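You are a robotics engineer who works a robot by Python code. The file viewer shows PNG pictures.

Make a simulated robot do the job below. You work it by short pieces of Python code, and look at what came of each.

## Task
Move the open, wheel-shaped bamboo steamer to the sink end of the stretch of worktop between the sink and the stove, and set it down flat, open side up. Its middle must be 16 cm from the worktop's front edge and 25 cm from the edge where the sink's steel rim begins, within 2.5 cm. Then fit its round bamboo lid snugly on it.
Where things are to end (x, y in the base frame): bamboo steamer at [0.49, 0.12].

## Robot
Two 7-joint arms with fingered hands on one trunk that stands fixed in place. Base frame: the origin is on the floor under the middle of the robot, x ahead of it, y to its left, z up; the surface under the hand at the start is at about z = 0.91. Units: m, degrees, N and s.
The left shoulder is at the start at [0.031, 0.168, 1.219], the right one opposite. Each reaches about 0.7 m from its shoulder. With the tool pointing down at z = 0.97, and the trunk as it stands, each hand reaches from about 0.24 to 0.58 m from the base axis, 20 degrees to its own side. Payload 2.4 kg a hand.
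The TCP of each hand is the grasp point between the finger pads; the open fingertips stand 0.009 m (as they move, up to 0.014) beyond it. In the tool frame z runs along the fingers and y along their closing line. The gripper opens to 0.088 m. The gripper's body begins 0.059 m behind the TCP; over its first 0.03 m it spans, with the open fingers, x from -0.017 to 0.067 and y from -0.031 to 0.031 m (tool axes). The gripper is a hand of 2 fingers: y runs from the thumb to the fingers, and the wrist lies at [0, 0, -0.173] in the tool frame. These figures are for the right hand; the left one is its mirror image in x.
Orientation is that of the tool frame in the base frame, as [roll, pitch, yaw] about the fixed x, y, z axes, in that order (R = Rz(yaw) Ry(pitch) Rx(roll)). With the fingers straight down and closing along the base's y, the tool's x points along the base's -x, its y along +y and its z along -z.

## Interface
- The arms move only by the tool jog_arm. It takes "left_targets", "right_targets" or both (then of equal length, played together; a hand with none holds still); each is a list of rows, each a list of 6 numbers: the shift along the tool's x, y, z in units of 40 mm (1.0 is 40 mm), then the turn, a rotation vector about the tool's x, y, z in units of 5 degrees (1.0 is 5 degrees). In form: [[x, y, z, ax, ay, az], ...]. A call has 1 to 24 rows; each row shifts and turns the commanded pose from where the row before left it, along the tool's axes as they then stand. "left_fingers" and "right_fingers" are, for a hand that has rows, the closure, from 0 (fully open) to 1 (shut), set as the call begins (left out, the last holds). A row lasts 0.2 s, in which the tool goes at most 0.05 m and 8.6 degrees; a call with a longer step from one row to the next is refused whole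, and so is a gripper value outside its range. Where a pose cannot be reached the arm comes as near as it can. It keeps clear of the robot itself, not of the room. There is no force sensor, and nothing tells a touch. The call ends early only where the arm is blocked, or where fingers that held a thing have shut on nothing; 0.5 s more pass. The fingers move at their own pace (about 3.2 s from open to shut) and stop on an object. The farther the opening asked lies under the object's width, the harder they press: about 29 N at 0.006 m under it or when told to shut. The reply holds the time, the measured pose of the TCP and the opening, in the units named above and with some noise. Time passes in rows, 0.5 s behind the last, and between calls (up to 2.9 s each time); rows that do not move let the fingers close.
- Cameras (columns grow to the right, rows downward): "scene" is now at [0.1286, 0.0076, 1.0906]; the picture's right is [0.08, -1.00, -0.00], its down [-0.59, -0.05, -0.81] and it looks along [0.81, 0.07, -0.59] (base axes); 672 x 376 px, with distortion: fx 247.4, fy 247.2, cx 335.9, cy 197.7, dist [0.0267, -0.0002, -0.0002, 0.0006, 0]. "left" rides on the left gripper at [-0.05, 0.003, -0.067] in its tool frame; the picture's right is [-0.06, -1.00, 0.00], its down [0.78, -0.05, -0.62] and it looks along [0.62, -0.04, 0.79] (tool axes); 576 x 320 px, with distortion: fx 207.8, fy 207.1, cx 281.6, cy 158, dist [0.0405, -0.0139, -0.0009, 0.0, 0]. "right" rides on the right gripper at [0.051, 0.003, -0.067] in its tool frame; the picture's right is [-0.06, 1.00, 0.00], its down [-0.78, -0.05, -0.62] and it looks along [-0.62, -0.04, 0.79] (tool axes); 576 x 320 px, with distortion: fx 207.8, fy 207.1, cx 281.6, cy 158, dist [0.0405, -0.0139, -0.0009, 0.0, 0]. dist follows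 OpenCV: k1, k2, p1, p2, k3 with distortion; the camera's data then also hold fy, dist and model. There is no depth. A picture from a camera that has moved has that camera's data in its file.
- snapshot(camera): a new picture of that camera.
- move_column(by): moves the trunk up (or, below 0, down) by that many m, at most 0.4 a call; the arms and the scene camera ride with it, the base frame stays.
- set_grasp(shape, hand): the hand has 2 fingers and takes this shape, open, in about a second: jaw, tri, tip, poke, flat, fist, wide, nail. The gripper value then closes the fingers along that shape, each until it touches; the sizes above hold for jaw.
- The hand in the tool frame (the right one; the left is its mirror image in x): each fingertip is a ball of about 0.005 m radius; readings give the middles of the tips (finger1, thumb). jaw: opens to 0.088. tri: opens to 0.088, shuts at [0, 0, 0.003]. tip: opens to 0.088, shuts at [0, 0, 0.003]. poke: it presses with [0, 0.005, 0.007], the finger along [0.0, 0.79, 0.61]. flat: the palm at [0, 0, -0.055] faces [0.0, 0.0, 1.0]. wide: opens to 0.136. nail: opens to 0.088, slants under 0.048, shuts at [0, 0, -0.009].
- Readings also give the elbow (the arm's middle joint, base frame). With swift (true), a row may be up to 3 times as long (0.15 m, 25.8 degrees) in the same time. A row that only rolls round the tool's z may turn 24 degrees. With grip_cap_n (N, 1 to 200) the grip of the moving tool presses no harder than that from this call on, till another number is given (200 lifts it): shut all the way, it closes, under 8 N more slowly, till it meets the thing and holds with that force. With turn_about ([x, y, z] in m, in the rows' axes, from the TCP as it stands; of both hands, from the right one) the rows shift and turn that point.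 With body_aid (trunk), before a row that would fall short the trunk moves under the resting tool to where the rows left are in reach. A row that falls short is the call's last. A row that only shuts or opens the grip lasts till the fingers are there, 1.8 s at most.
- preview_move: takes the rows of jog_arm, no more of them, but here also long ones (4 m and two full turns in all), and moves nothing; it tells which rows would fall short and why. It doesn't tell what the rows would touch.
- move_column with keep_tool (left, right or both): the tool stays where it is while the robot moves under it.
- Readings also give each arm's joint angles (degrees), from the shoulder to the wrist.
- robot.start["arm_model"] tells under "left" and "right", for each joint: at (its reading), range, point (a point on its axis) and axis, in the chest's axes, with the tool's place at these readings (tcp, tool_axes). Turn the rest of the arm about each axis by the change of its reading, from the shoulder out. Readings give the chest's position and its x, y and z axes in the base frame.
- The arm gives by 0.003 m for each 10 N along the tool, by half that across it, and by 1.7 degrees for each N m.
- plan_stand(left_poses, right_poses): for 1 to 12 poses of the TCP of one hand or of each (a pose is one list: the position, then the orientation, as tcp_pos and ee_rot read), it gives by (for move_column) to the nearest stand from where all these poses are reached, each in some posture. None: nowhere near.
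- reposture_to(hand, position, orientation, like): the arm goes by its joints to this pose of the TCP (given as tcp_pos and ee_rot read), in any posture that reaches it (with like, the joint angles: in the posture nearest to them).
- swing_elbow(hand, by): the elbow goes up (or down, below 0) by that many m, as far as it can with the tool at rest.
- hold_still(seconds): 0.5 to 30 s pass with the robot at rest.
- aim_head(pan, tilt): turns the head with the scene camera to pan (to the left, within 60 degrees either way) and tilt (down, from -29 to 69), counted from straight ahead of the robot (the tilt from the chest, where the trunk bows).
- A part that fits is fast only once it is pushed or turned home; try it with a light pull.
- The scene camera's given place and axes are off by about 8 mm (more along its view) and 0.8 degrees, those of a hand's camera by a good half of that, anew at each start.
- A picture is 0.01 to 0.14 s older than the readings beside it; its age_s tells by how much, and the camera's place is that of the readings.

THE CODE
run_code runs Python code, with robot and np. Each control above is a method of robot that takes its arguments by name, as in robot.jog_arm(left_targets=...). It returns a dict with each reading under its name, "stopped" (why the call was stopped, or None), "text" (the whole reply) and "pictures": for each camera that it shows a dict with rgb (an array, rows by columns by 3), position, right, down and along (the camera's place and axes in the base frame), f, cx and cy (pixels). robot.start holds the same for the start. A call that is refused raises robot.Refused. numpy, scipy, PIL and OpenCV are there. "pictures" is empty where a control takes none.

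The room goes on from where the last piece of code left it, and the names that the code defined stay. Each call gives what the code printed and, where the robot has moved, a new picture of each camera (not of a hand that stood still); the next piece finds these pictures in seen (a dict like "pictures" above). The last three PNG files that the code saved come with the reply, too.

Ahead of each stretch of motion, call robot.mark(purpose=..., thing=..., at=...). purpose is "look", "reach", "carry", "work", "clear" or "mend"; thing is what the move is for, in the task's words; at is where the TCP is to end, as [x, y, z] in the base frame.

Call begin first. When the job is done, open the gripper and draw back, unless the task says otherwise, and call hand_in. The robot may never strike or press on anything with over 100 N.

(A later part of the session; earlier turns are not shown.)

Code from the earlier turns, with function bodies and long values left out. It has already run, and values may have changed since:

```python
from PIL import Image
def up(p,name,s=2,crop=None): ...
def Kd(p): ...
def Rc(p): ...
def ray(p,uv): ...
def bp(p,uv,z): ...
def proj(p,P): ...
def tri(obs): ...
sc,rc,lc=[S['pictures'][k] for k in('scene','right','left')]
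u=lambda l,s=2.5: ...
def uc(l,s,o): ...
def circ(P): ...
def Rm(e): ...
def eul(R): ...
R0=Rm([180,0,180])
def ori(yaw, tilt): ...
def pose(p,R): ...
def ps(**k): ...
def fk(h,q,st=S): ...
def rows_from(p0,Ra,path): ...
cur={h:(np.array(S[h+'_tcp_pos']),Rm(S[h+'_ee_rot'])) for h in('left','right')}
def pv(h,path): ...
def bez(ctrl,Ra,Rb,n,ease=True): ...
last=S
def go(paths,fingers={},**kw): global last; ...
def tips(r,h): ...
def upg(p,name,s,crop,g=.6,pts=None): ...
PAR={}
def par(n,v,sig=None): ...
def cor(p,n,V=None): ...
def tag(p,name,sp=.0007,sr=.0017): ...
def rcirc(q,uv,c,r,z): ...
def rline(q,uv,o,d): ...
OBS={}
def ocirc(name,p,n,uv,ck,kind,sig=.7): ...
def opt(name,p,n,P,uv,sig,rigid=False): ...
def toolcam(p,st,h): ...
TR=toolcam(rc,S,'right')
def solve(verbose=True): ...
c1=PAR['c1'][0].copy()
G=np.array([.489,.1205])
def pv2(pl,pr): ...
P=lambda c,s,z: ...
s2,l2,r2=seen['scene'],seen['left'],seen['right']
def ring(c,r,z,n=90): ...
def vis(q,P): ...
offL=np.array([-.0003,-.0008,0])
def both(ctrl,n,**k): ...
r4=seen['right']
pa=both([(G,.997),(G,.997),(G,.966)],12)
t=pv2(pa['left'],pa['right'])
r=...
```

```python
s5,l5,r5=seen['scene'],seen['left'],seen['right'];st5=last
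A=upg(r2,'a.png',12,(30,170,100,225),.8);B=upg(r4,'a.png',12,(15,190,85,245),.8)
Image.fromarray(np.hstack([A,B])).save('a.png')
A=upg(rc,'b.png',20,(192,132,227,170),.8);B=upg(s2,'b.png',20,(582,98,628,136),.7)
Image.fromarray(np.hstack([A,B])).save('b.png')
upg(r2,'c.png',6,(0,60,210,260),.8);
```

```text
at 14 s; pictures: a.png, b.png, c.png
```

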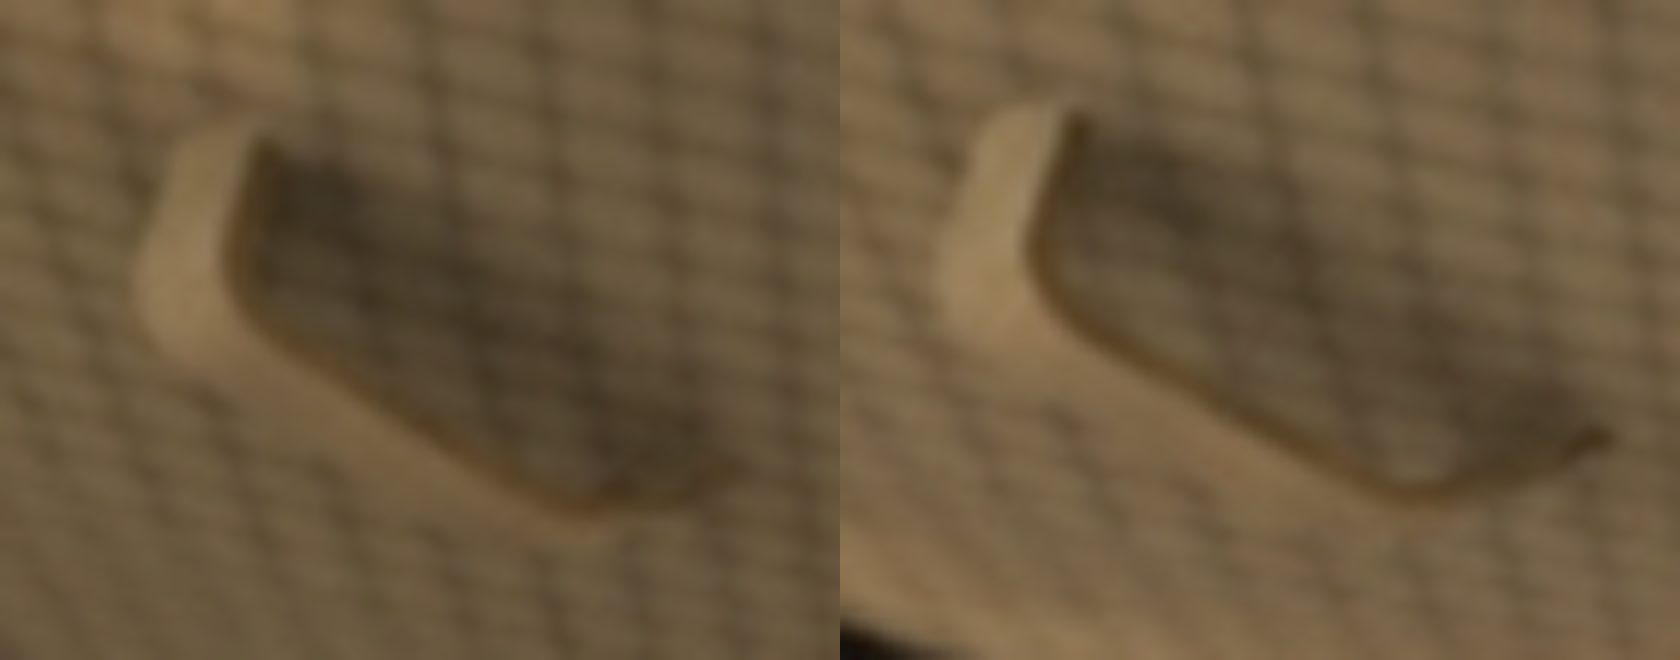

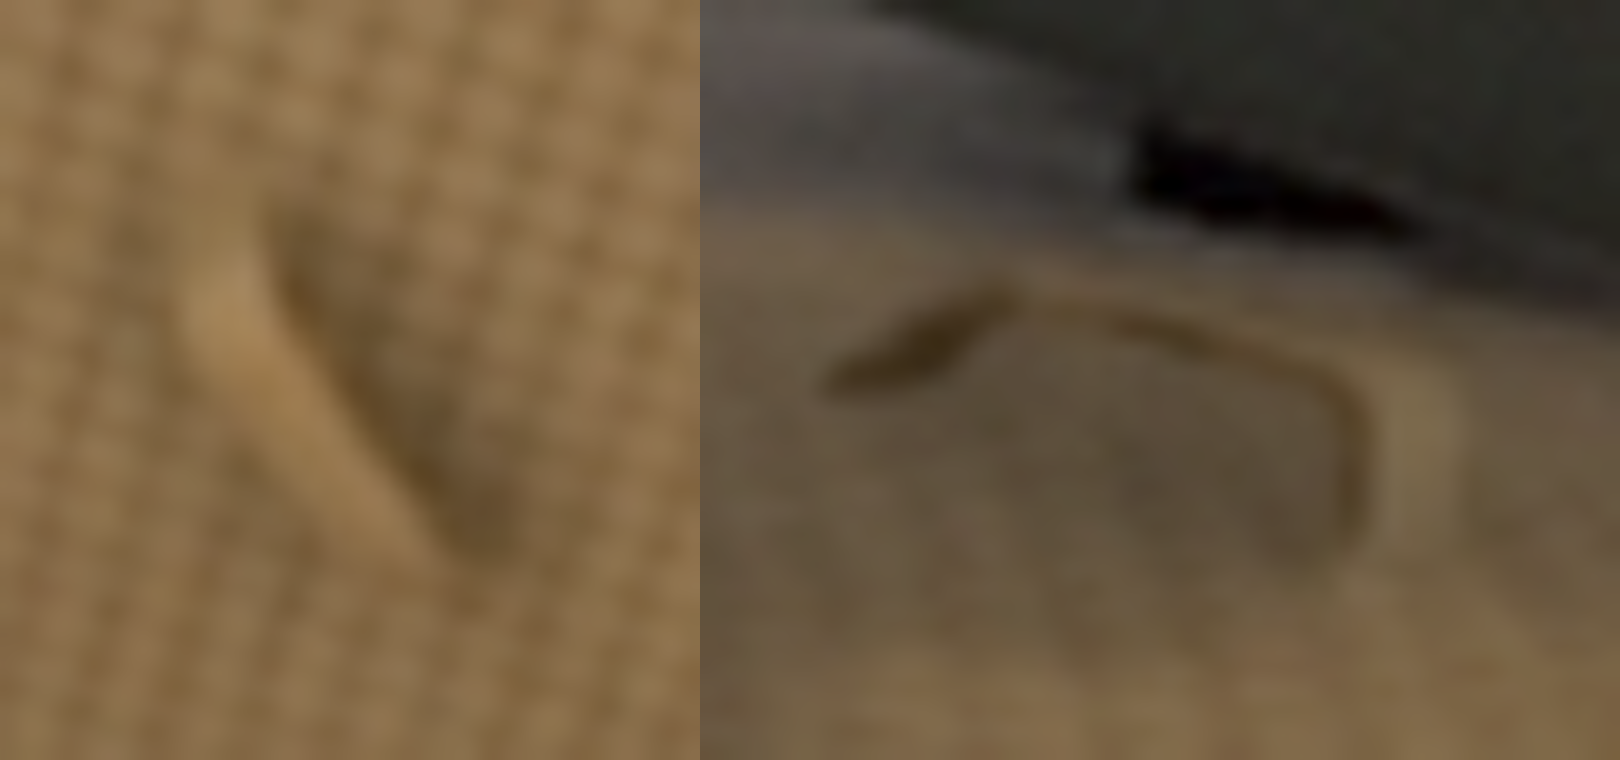

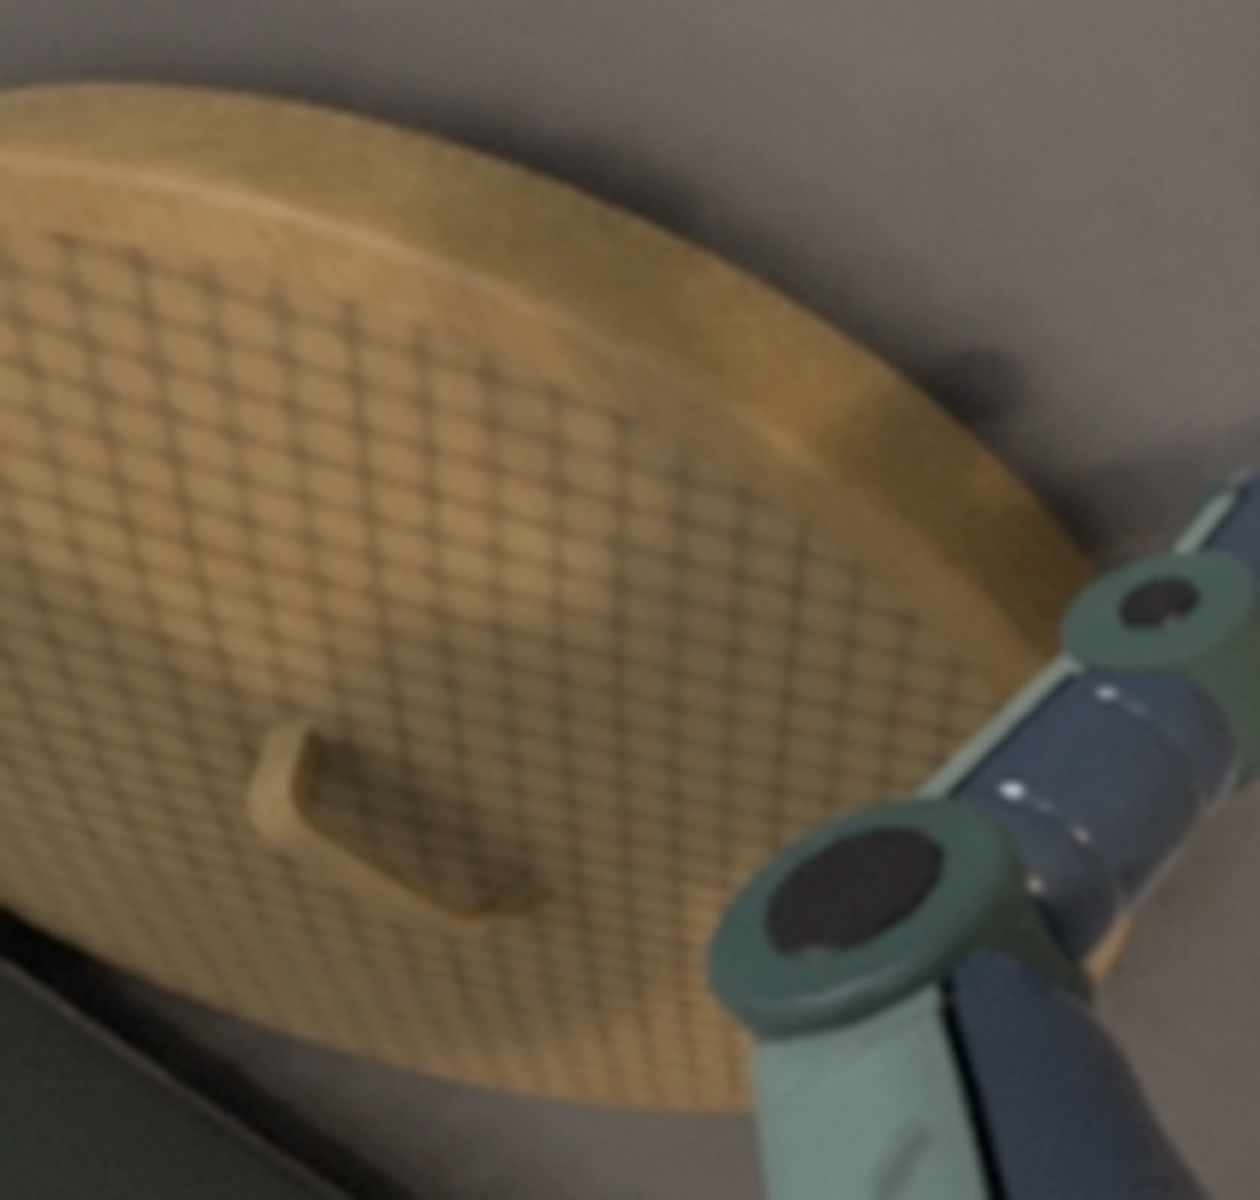

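```python
for p,n in((s2,'s2'),(r2,'r2'),(l2,'l2'),(r4,'r4')): tag(p,n)
par('h',[.2,.004,.022,.015,.948,.96],[1,.002,1,1,1,1]) # yaw, half width, foot, top half length, z foot, z top
def hpts(V,c=None,side=1):
    y,w,a,b,z0,z1=V['h'];c=V['l0'] if c is None else c;d=np.array([np.cos(y),np.sin(y)]);n=np.array([-d[1],d[0]])*w*side
    return np.array([[*(c+n-a*d),z0],[*(c+n-b*d),z1],[*(c+n+b*d),z1],[*(c+n+a*d),z0]])
def oh(name,p,n,uv,idx,side=1): OBS[name]=lambda V:((proj(cor(p,n,V),hpts(V,side=side)[idx])-uv)/.9).ravel()
oh('h_r2',r2,'right',uc([[265,140],[240,295],[575,512],[745,462]],12,(30,170)),[0,1,2,3])
oh('h_r4',r4,'right',uc([[238,120],[205,290],[570,500],[768,437]],12,(15,190)),[0,1,2,3])
oh('h_s2',s2,'scene',uc([[650,545],[650,395],[305,295],[130,390]],20,(582,98)),[0,1,2,3])
oh('h_rc',rc,'right',uc([[275,190],[280,300],[440,550]],20,(192,132)),[0,1,2])
oh('h_rc2',rc,'right',uc([[185,335],[355,570]],20,(192,132)),[1,2],-1)
ocirc('lid_r2',r2,'right',uc([[5,158],[150,178],[300,215],[450,268],[620,345],[790,447],[920,540],[1040,650],[10,910],[150,980],[320,1040],[500,1085],[650,1106],[740,1112]],6,(0,60)),'l0','lid')
ocirc('r2i',r2,'right',u([[797,5],[760,90],[735,180],[727,260],[735,345],[760,415],[800,470],[860,512],[930,535],[1180,523],[1300,477],[1430,407]]),'c1','in')
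ocirc('r2o',r2,'right',u([[688,290],[700,365],[735,440],[790,495],[870,535],[945,552],[1130,543],[1230,515],[1340,470],[1430,424]]),'c1','out')
ocirc('l2i',l2,'left',u([[865,5],[805,85],[762,160],[733,230],[720,300],[722,370],[745,445],[790,498],[860,538],[1100,545],[1230,508],[1340,455],[1430,393]]),'c1','in')
ocirc('l2o',l2,'left',u([[684,320],[692,395],[720,455],[770,505],[840,543],[905,561],[1080,562],[1200,529],[1320,475],[1430,412]]),'c1','out')
par('skirt',[.1,.92]);par('lip',[.09])
uvk=uc([[5,95],[130,82],[300,98],[480,148],[650,222],[800,310],[950,420],[1080,550]],6,(0,60))
OBS['sk_r2']=lambda V:rcirc(cor(r2,'right',V),uvk,V['l0'],*V['skirt'])/.7
uvk2=uc([[105,290],[150,355],[300,443],[500,505],[700,553],[900,585],[1100,600],[1300,588]],8,(505,95))
OBS['sk_sc']=lambda V:rcirc(cor(sc,'scene',V),uvk2,V['l0'],*V['skirt'])/.7
uvk3=uc([[400,122],[520,103],[650,117],[780,167],[900,255],[1000,360],[1070,480]],8,(135,70))
OBS['sk_rc']=lambda V:rcirc(cor(rc,'right',V),uvk3,V['l0'],*V['skirt'])/.7
uvk4=uc([[230,420],[400,495],[600,555],[800,595],[1000,615],[1150,620]],8,(505,95))
OBS['lip_sc']=lambda V:rcirc(cor(sc,'scene',V),uvk4,V['l0'],V['lip'][0],V['zt'][0])/.7
solve()
```

```text
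scene [-0.0064 -0.0046  0.0022 -0.0035 -0.      0.0021] +- [0.0015 0.001  0.0011 0.0024 0.0032 0.0022]
left [ 0.0018 -0.0007 -0.0108 -0.0087 -0.     -0.0017] +- [0.0005 0.0005 0.0007 0.003  0.0032 0.0025]
right [-0.0016  0.0012 -0.0023 -0.0066  0.0079  0.0042] +- [0.0005 0.0005 0.0006 0.0025 0.0025 0.0027]
zt [0.9106] +- [0.0007]
edge [ 0.3274 -0.0018] +- [0.0009 0.0028]
sink [0.3732] +- [0.0019]
st [0.0999 0.0921 0.981 ] +- [0.0003 0.0002 0.0006]
c0 [0.4901 0.0145] +- [0.0008 0.0007]
c1 [ 0.4788 -0.0768] +- [0.0006 0.0005]
lid [0.0994 0.9408] +- [0.0005 0.001 ]
l0 [ 0.5639 -0.3717] +- [0.0013 0.0012]
h [0.2737 0.0038 0.0193 0.0127 0.949  0.9585] +- [0.0251 0.0006 0.0004 0.0003 0.001  0.001 ]
skirt [0.0995 0.9185] +- [0.0007 0.0011]
lip [0.0899] +- [0.0023]
{'s0o': 0.52, 's0i': 0.75, 's0b': 0.55, 'r0o': 0.89, 'l0o': 1.69, 'r0i': 0.68, 'l0i': 0.9, 's1o': 0.58, 's1b': 0.72, 'l1o': 0.69, 'l1i': 0.71, 'r1o': 0.88, 'r1i': 0.99, 'lidr': 0.75, 'lids': 0.94, 'tr': 0.24, 'tl': 0.36, 'tl1': 0.52, 'ts1': 0.51, 'es': 0.62, 'el': 0.28, 'el1': 0.63, 'ks': 0.94, 'kl': 1.16, 'kr': 0.55, 'h_r2': 0.25, 'h_r4': 0.35, 'h_s2': 0.31, 'h_rc': 0.56, 'h_rc2': 0.62, 'lid_r2': 0.83, 'r2i': 1.62, 'r2o': 0.94, 'l2i': 0.81, 'l2o': 1.31, 'sk_r2': 0.86, 'sk_sc': 0.78, 'sk_rc': 1.29, 'lip_sc': 0.58}
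at 14 s; pictures: none, as the robot has not moved
```

```python
qs,qr=cor(sc,'scene'),cor(rc,'right')
for z in(1.0,1.02): print('stove top edge',z,bp(qr,u([[137,287],[320,510]]),z),bp(qs,u([[1498,153],[1675,185]]),z))
for z in(1.06,1.1,1.14): print('wok',z,bp(qr,u([[220,740],[150,610],[20,550]]),z))
YH=15.7;TI=35;Rg=ori(YH,TI);l0=PAR['l0'][0]
Hg=np.array([l0[0],l0[1],.9578])-.003*Rg[:,2]
LP=np.array([.46,.335,1.04]);RLP=ori(55,0)
for yp in(15.7,25,32):
    Rp=ori(yp,TI);Hp=np.array([.488,.123,.9578+.0625])-.003*Rp[:,2]
    print(yp,pv2([(P(G,1,1.01),R0)]+[(LP,RLP)]*6,[(P(G,-1,1.01),R0),(Hg+[0,0,.03],Rg),(Hg,Rg),(Hg+[-.01,0,.05],Rg),(Hp+[0,-.22,.035],Rg),(Hp+[0,0,.025],Rp),(Hp-[0,0,.006],Rp)]))
print(Hg)
```

```text
stove top edge 1.0 [[ 0.4656 -0.5087  1.    ]
 [ 0.6253 -0.5082  1.    ]] [[ 0.8192 -0.517   1.    ]
 [ 0.6621 -0.5155  1.    ]]
stove top edge 1.02 [[ 0.4569 -0.4852  1.02  ]
 [ 0.6024 -0.4848  1.02  ]] [[ 0.6717 -0.4029  1.02  ]
 [ 0.5483 -0.4017  1.02  ]]
wok 1.06 [[ 0.8257 -0.6577  1.06  ]
 [ 0.6351 -0.5764  1.06  ]
 [ 0.576  -0.6013  1.06  ]]
wok 1.1 [[ 0.7149 -0.5577  1.1   ]
 [ 0.5704 -0.496   1.1   ]
 [ 0.5256 -0.5149  1.1   ]]
wok 1.14 [[ 0.6041 -0.4577  1.14  ]
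 [ 0.5057 -0.4157  1.14  ]
 [ 0.4752 -0.4285  1.14  ]]
15.7 every row is in reach
left fingertips at the last pose, as now bent (base frame): [[0.454, 0.339, 1.037], [0.465, 0.332, 1.039]]
right fingertips at the last pose, as now bent (base frame): [[0.485, 0.13, 1.014], [0.488, 0.117, 1.015]]
25 every row is in reach
left fingertips at the last pose, as now bent (base frame): [[0.454, 0.339, 1.037], [0.465, 0.332, 1.039]]
right fingertips at the last pose, as now bent (base frame): [[0.484, 0.13, 1.014], [0.489, 0.118, 1.015]]
32 every row is in reach
left fingertips at the last pose, as now bent (base frame): [[0.454, 0.339, 1.037], [0.465, 0.332, 1.039]]
right fingertips at the last pose, as now bent (base frame): [[0.484, 0.129, 1.014], [0.49, 0.118, 1.015]]
[ 0.5622 -0.3721  0.9603]
at 14 s; pictures: scene
```

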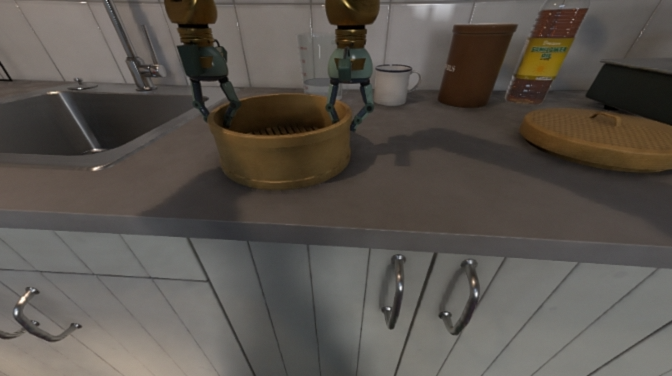

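```python
robot.mark(purpose='clear',thing='bamboo steamer',at=[float(x) for x in P(G,1,1.008)])
r=go({h:[cur[h]] for h in cur},{'left':.66,'right':.66})
if min(r['left_finger_gap'],r['right_finger_gap'])>.02:
    r=go(both([(G,1.008)],3))
    s6=robot.snapshot(camera='scene')['pictures']['scene'];l6=robot.snapshot(camera='left')['pictures']['left'];r6=robot.snapshot(camera='right')['pictures']['right'];st6=last
    robot.mark(purpose='reach',thing='round bamboo lid',at=[float(x) for x in Hg])
    pl,Rl=cur['left'];pr,Rr=cur['right']
    pre=Hg+[0,0,.025]
    pa={'left':bez([pl,[.48,.26,1.04],LP],Rl,RLP,14),'right':bez([pr,[.49,-.08,1.04],pre+[-.01,.03,.06],pre],Rr,Rg,14)}
    t=pv2(pa['left'],pa['right']);print(t)
    if 'every row is in reach' in t: r=go(pa)
```

```text
left cmd [0.4887 0.2152 0.961 ] [180.   0. 180.] meas [0.4868, 0.217, 0.963] [180.0, -0.1, 180.0] gap 0.0317 [82.1, 38.7, -89.2, 68.4, -95.6, 81.6, -60.0] [[-0.0003, 0.021, 0.0034], [0.0004, -0.0204, 0.0022]]
right cmd [0.489 0.025 0.961] [180.   0. 180.] meas [0.4888, 0.0254, 0.9607] [-179.8, -0.1, -180.0] gap 0.0304 [80.6, -0.3, -85.5, 46.8, 78.0, -85.0, -42.7] [[0.0002, 0.0205, 0.0043], [-0.0001, -0.0216, 0.0034]]
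stopped None t 15.6
left cmd [0.4887 0.2152 1.008 ] [180.   0. 180.] meas [0.4872, 0.2141, 1.01] [180.0, -0.1, 180.0] gap 0.0317 [87.0, 39.8, -87.6, 71.4, -93.8, 87.5, -58.5] [[-0.0003, 0.021, 0.0034], [0.0004, -0.0204, 0.0022]]
right cmd [0.489 0.025 1.008] [180.   0. 180.] meas [0.4878, 0.026, 1.0077] [-179.8, -0.1, -180.0] gap 0.0304 [84.9, 1.2, -82.8, 51.0, 79.5, -90.5, -40.8] [[0.0002, 0.0205, 0.0043], [-0.0001, -0.0216, 0.0034]]
stopped None t 16.5
every row is in reach
left fingertips at the last pose, as now bent (base frame): [[0.442, 0.348, 1.038], [0.475, 0.324, 1.038]]
right fingertips at the last pose, as now bent (base frame): [[0.558, -0.352, 0.982], [0.569, -0.392, 0.983]]
left cmd [0.46  0.335 1.04 ] [-180.    0. -125.] meas [0.4601, 0.3348, 1.0404] [180.0, 0.2, -124.9] gap 0.0317 [89.0, 55.6, -84.7, 71.3, -92.8, 91.2, -19.3] [[-0.0003, 0.021, 0.0034], [0.0004, -0.0204, 0.0022]]
right cmd [ 0.5622 -0.3721  0.9853] [-180.    35.  -164.3] meas [0.5634, -0.3697, 0.9836] [-179.8, 35.0, -164.0] gap 0.0304 [71.6, 49.4, -69.1, 47.9, 90.7, -51.5, -114.7] [[0.0002, 0.0205, 0.0043], [-0.0001, -0.0216, 0.0034]]
stopped None t 20.3
at 20 s; pictures: scene, right, left
```

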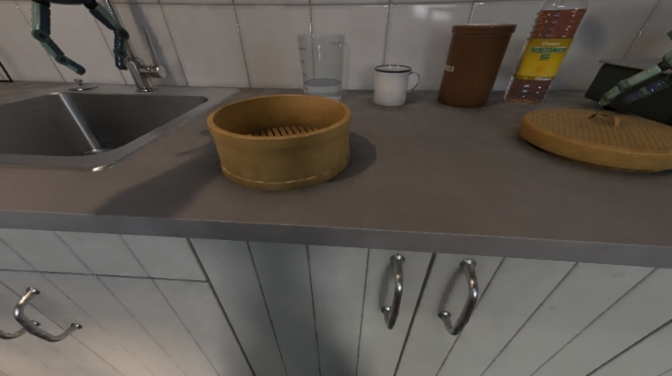

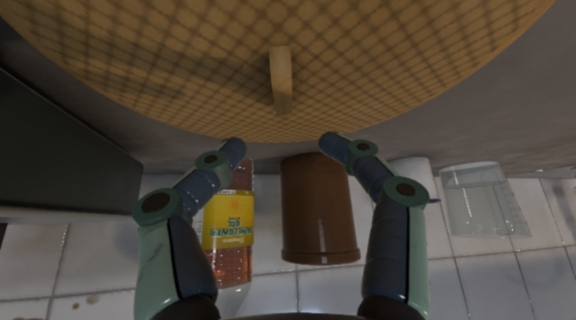

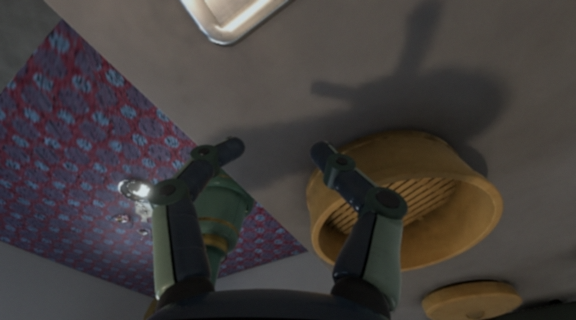

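```python
s7,l7,r7=seen['scene'],seen['left'],seen['right'];st7=last
V={k:v[0] for k,v in PAR.items()}
q=cor(r7,'right')
print(r7['position'],proj(q,np.vstack([hpts(V),hpts(V,side=-1)])))
upg(r7,'a.png',8,(200,20,370,170),.8,np.vstack([proj(q,np.vstack([hpts(V),hpts(V,side=-1),tips(last,'right')])),vis(q,ring(V['l0'],*V['lid']))]))
upg(s7,'b.png',7,(190,80,370,205),.8);upg(l7,'c.png',6,(295,115,515,285),.7);
```

```text
[ 0.4864 -0.3905  1.009 ] [[289.4099  43.9412]
 [290.6803  78.0181]
 [290.6507 110.8583]
 [289.778  101.2457]
 [268.5061  45.3084]
 [270.8193  79.218 ]
 [275.4482 111.7041]
 [275.7593 102.0461]]
at 20 s; pictures: a.png, b.png, c.png
```

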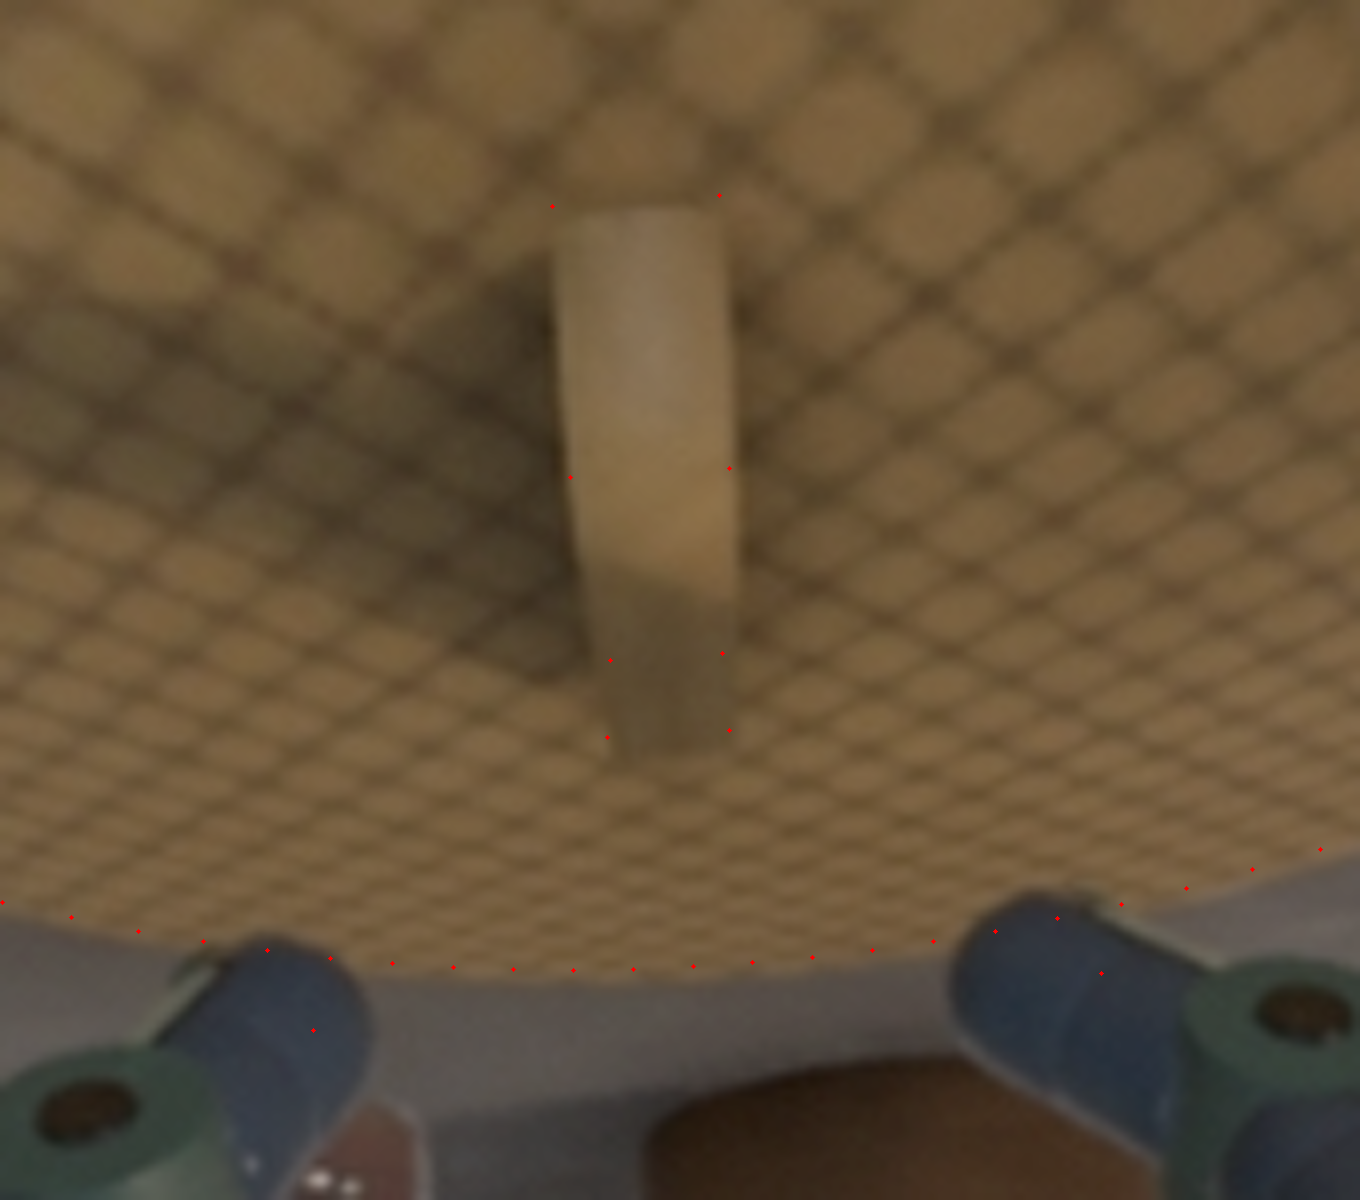

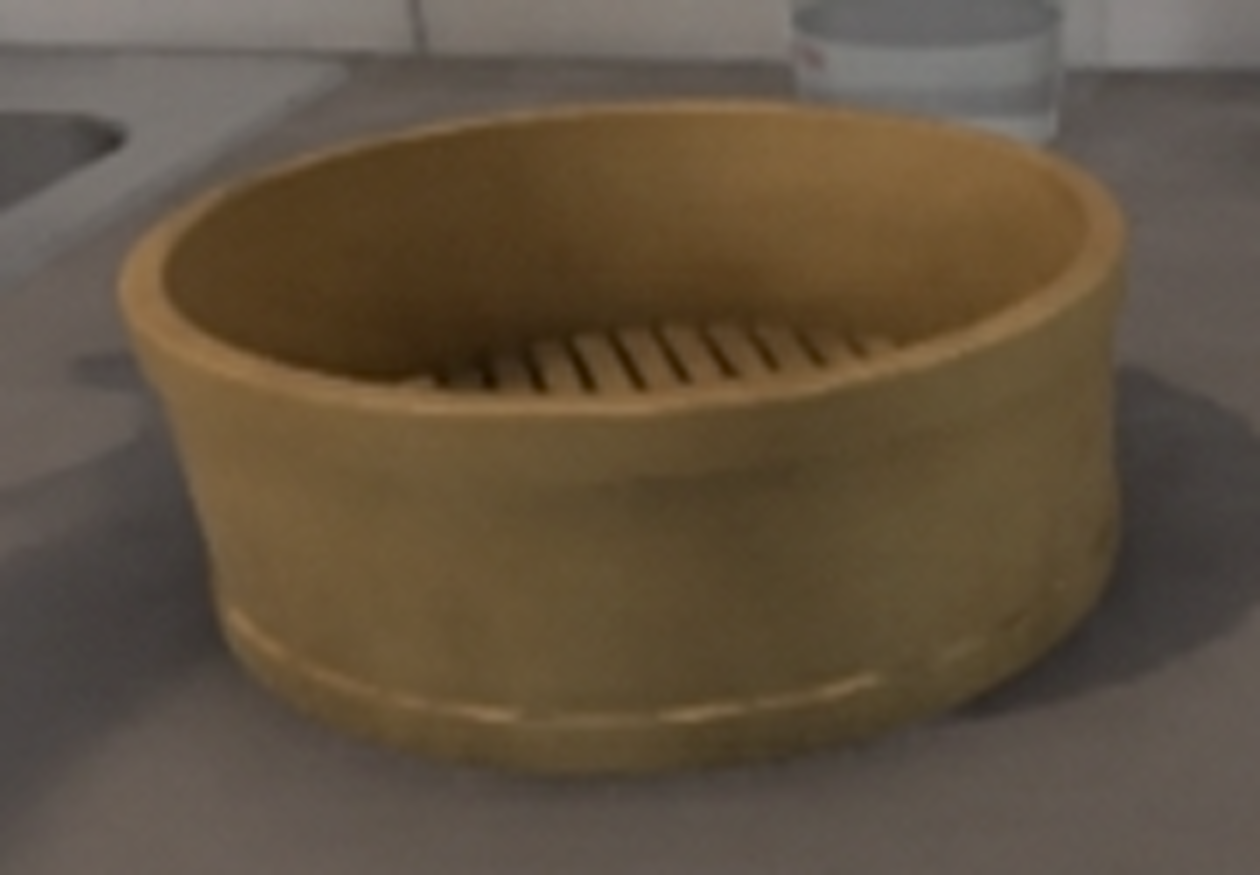

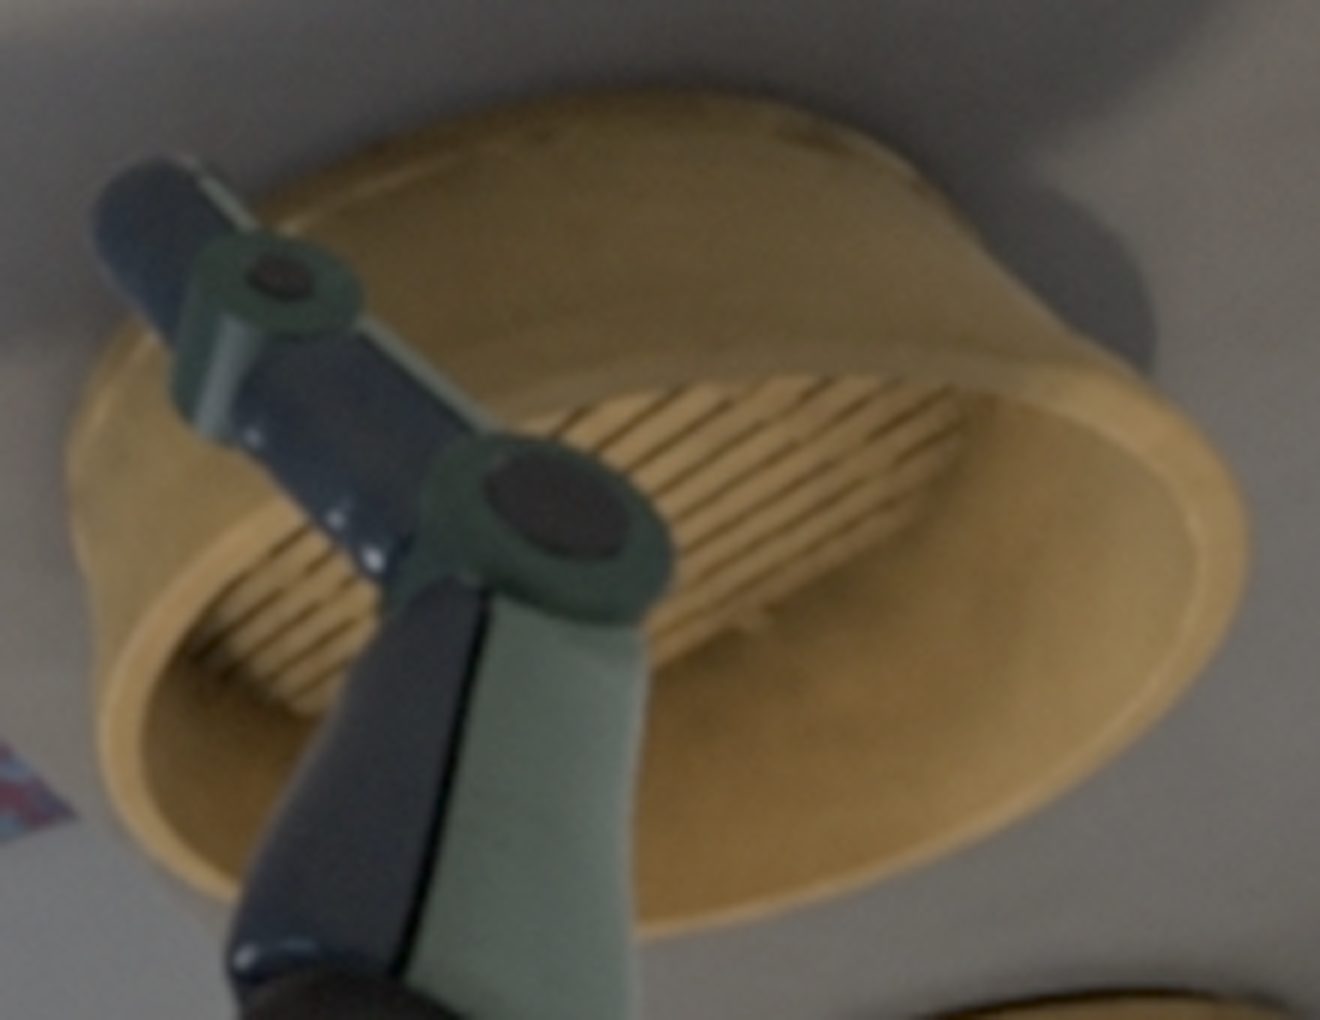

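```python
for p,n in((s7,'s7'),(r7,'r7'),(l7,'l7')): tag(p,n,.001)
par('c2',[.488,.122])
ocirc('s7o',s7,'scene',uc([[118,292],[140,240],[210,192],[330,147],[480,113],[660,98],[830,103],[970,125],[1070,168],[1127,232],[1095,288],[1010,338],[880,382],[730,408],[580,419],[430,415],[290,395],[180,352]],7,(190,80)),'c2','out')
ocirc('s7i',s7,'scene',uc([[163,280],[190,232],[260,183],[380,143],[520,118],[1050,183],[1085,232],[1050,282],[960,332],[840,368],[700,390],[560,396],[420,388],[290,365],[200,327]],7,(190,80)),'c2','in')
ocirc('s7b',s7,'scene',uc([[235,650],[300,708],[420,755],[560,775],[700,768],[850,742],[980,695],[1070,632],[1112,570]],7,(190,80)),'c2','bot')
ocirc('l7o',l7,'left',uc([[100,740],[115,810],[165,870],[225,910],[660,938],[780,917],[920,872],[1060,795],[1170,700],[1232,610],[1249,540],[1225,460],[1165,400],[130,635],[200,555],[270,503]],6,(295,115)),'c2','out')
ocirc('l7i',l7,'left',uc([[140,745],[155,815],[215,880],[165,660],[220,590],[300,528],[540,420],[680,386],[830,374],[960,386],[1080,420],[1165,480],[1197,560],[1165,650],[1080,740],[950,825],[800,885],[660,917]],6,(295,115)),'c2','in')
ocirc('lid_r7',r7,'right',uc([[5,915],[150,947],[400,977],[560,985],[750,977],[920,957],[1200,900],[1350,855]],8,(200,20)),'l0','lid')
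oh('h_r7',r7,'right',uc([[722,210],[737,500],[732,742]],8,(200,20)),[0,1,2]);oh('h_r7b',r7,'right',uc([[553,222],[568,510],[610,750]],8,(200,20)),[0,1,2],-1)
opt('tr7',TR,'right',np.array([[0,.0203,.0037],[0,-.021,.0035]]),uc([[1048,985],[272,1030]],8,(200,20)),1.5)
solve()
V={k:v[0] for k,v in PAR.items()}
def toolpose(p):
    q=cor(p,'right');t=cor(TR,'right');R=Rc(q)@np.linalg.inv(Rc(t));return q['position']-R@t['position'],R
tp,tR=toolpose(r7);print('tool by picture',tp,eul(tR),'cmd',cur['right'][0])
print('handle - tcp',np.r_[V['l0'],V['h'][5]]-tp)
```

```text
scene [-0.0064 -0.0052  0.0023 -0.0042  0.0007  0.0017] +- [0.0013 0.0009 0.001  0.002  0.0027 0.0019]
left [ 0.0015 -0.0003 -0.0106 -0.005   0.0029 -0.0012] +- [0.0005 0.0004 0.0006 0.0024 0.0028 0.0024]
right [-0.0012  0.0011 -0.0022 -0.0068  0.0064  0.0048] +- [0.0004 0.0004 0.0006 0.0023 0.0022 0.0022]
zt [0.9108] +- [0.0006]
edge [ 0.3281 -0.0019] +- [0.0008 0.0026]
sink [0.3722] +- [0.0018]
st [0.0998 0.092  0.9812] +- [0.0002 0.0002 0.0005]
c0 [0.4904 0.0143] +- [0.0007 0.0006]
c1 [ 0.4789 -0.0769] +- [0.0006 0.0004]
lid [0.0993 0.9415] +- [0.0004 0.0008]
l0 [ 0.5634 -0.3713] +- [0.001  0.0008]
h [0.2763 0.0039 0.0194 0.0124 0.9494 0.9591] +- [0.011  0.0001 0.0003 0.0003 0.0008 0.0007]
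skirt [0.0993 0.9191] +- [0.0005 0.0009]
lip [0.0887] +- [0.002]
c2 [0.4903 0.1232] +- [0.0011 0.0009]
{'s0o': 0.5, 's0i': 0.74, 's0b': 0.57, 'r0o': 0.9, 'l0o': 1.72, 'r0i': 0.69, 'l0i': 0.82, 's1o': 0.56, 's1b': 0.74, 'l1o': 0.64, 'l1i': 0.68, 'r1o': 0.9, 'r1i': 1.03, 'lidr': 0.72, 'lids': 0.99, 'tr': 0.28, 'tl': 0.33, 'tl1': 0.48, 'ts1': 0.52, 'es': 0.69, 'el': 0.33, 'el1': 0.77, 'ks': 1.02, 'kl': 1.13, 'kr': 0.5, 'h_r2': 0.42, 'h_r4': 0.39, 'h_s2': 0.3, 'h_rc': 0.62, 'h_rc2': 0.64, 'lid_r2': 0.87, 'r2i': 1.63, 'r2o': 0.97, 'l2i': 0.79, 'l2o': 1.38, 'sk_r2': 0.86, 'sk_sc': 0.8, 'sk_rc': 1.31, 'lip_sc': 0.66, 's7o': 0.49, 's7i': 0.59, 's7b': 0.3, 'l7o': 0.92, 'l7i': 0.75, 'lid_r7': 0.27, 'h_r7': 0.46, 'h_r7b': 0.43, 'tr7': 0.3}
tool by picture [ 0.5642 -0.3718  0.9825] [-179.6841   35.0796 -164.0896] cmd [ 0.5622 -0.3721  0.9853]
handle - tcp [-0.0007  0.0005 -0.0234]
at 20 s; pictures: none, as the robot has not moved
```

```python
Hc=np.array([.5602,-.3720,.9627])
r=go({'right':bez([cur['right'][0],Hc],Rg,Rg,3)})
r8=robot.snapshot(camera='right')['pictures']['right'];s8=robot.snapshot(camera='scene')['pictures']['scene']
print(toolpose(r8)[0])
upg(r8,'a.png',8,(200,60,370,200),.8);upg(s8,'b.png',12,(570,85,660,145),.6);
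```

```text
right cmd [ 0.5602 -0.372   0.9627] [-180.    35.  -164.3] meas [0.5589, -0.3713, 0.9614] [-179.8, 35.0, -164.1] gap 0.0304 [68.6, 48.9, -68.4, 47.0, 91.2, -49.0, -116.2] [[0.0002, 0.0205, 0.0043], [-0.0001, -0.0216, 0.0034]]
stopped None t 21.3
[ 0.5576 -0.3725  0.9629]
at 21 s; pictures: scene, right, a.png, b.png
```

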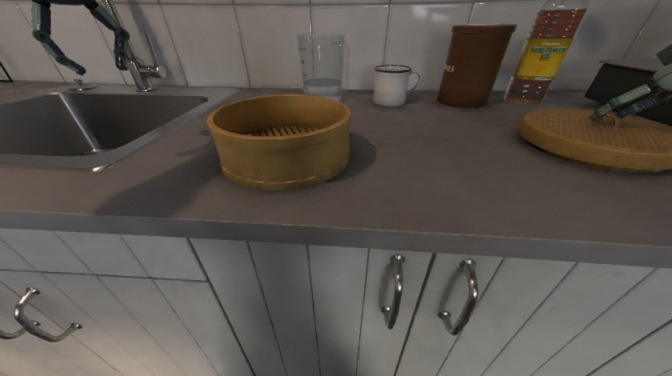

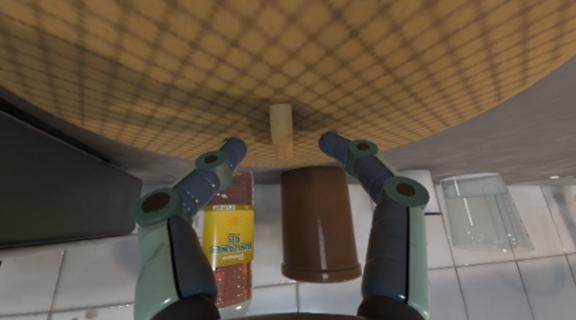

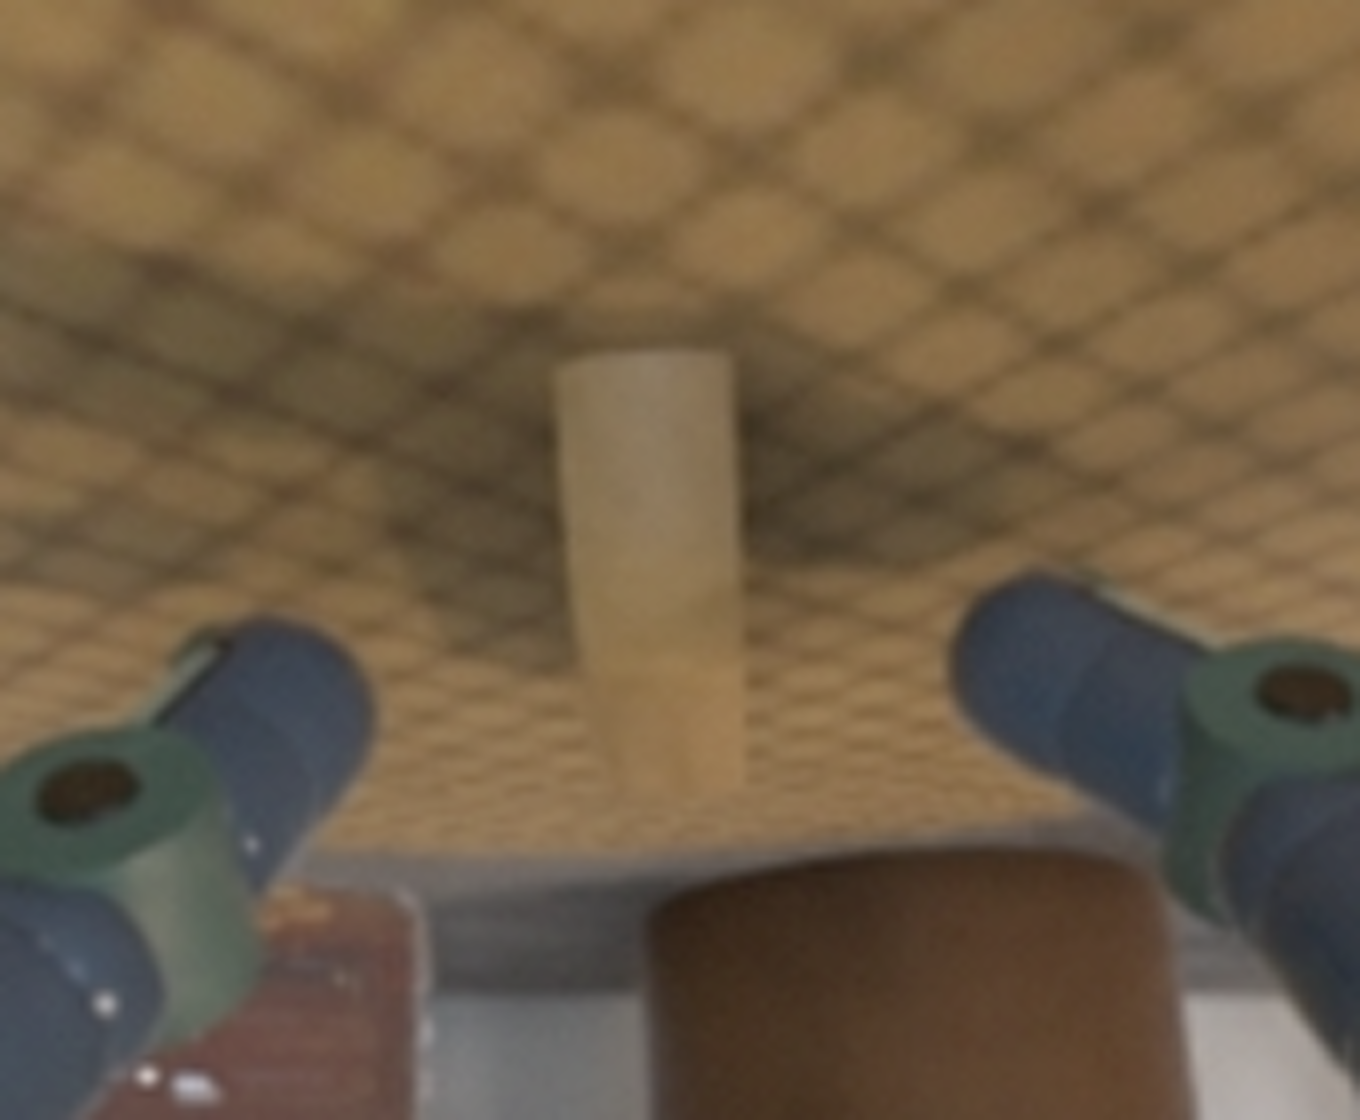

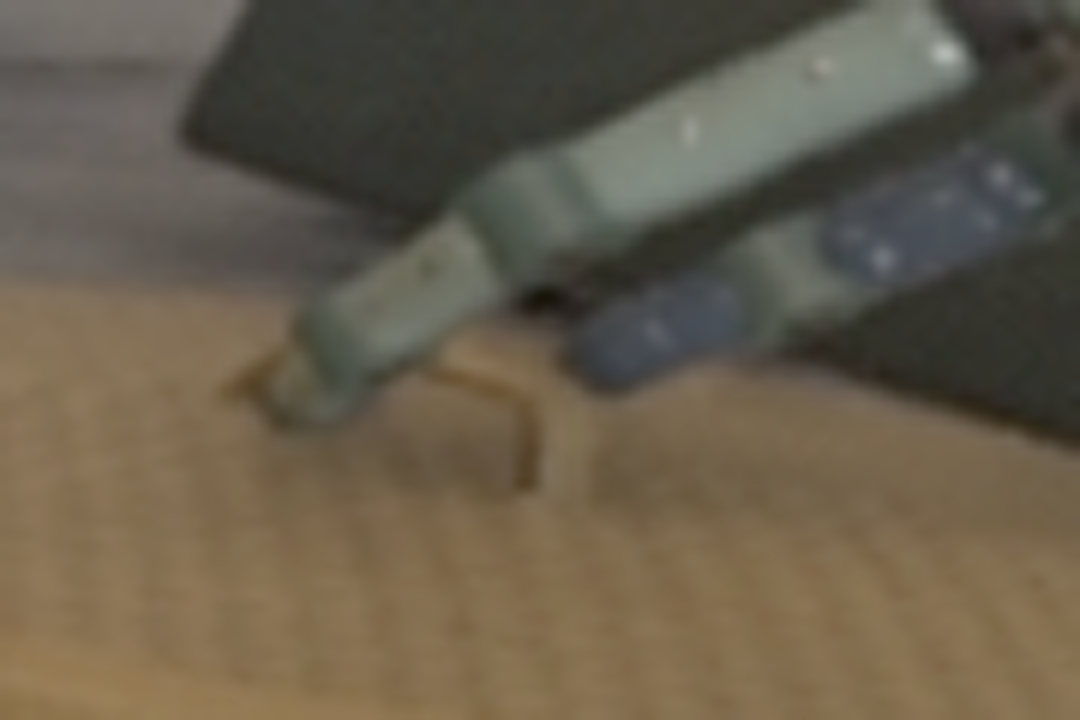

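```python
for p,n in((s8,'s8'),(r8,'r8')): tag(p,n,.0012)
oh('h_r8',r8,'right',uc([[730,355],[745,620],[743,783]],8,(200,60)),[0,1,2]);oh('h_r8b',r8,'right',uc([[556,370],[575,630],[610,793]],8,(200,60)),[0,1,2],-1)
oh('h_s8',s8,'scene',uc([[527,487],[527,397],[225,392]],12,(570,85)),[0,1,3])
tl8=np.array([[0,.0203,.0037],[0,-.021,.0035]])
def toolposeV(p,V):
    q=cor(p,'right',V);t=cor(TR,'right',V);R=Rc(q)@np.linalg.inv(Rc(t));return q['position']-R@t['position'],R
def f(V):
    tp,tR=toolposeV(r8,V);return ((proj(cor(s8,'scene',V),tp+tl8@tR.T)-uc([[315,385],[620,355]],12,(570,85)))/.7).ravel()
OBS['ts8']=f
import io,contextlib
with contextlib.redirect_stdout(io.StringIO()): solve()
V={k:v[0] for k,v in PAR.items()};tp,tR=toolposeV(r8,V)
print([OBS[k](V).round(1) for k in('h_r8','h_r8b','h_s8','ts8')])
print(V['l0'],V['h'],tp,'bar - tips',np.r_[V['l0'],V['h'][5]]-(tp+tR@[0,0,.003]))
```

```text
[array([ 0.2,  0.9, -0.4,  0.4, -0.4, -1.3]), array([ 0.1,  0.2,  0.1,  0.2,  0.3, -1.8]), array([ 0.4,  0.4, -0. , -0.3, -0.5,  0.2]), array([ 1.3,  0.1, -1.5,  0.2])]
[ 0.5631 -0.3712] [0.2748 0.004  0.0193 0.0125 0.9494 0.9594] [ 0.5586 -0.3724  0.9618] bar - tips [0.0028 0.0007 0.    ]
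at 21 s; pictures: none, as the robot has not moved
```

```python
Hc=Hc+[.0027,.0007,-.0011]
r=go({'right':[(Hc,Rg)]*6},{'right':1},grip_cap_n=24)
r9=robot.snapshot(camera='right')['pictures']['right'];s9=robot.snapshot(camera='scene')['pictures']['scene'];st9=last
upg(r9,'a.png',8,(200,60,370,200),.8);upg(s9,'b.png',12,(570,85,660,145),.6);
```

```text
right cmd [ 0.5629 -0.3713  0.9616] [-180.    35.  -164.3] meas [0.5629, -0.3703, 0.96] [-179.7, 35.0, -164.0] gap 0.0032 [68.9, 47.6, -68.2, 44.9, 91.4, -49.0, -117.4] [[-0.0005, 0.0042, 0.0026], [0.0001, -0.0049, 0.0023]]
stopped None t 23.0
at 23 s; pictures: scene, right, a.png, b.png
```

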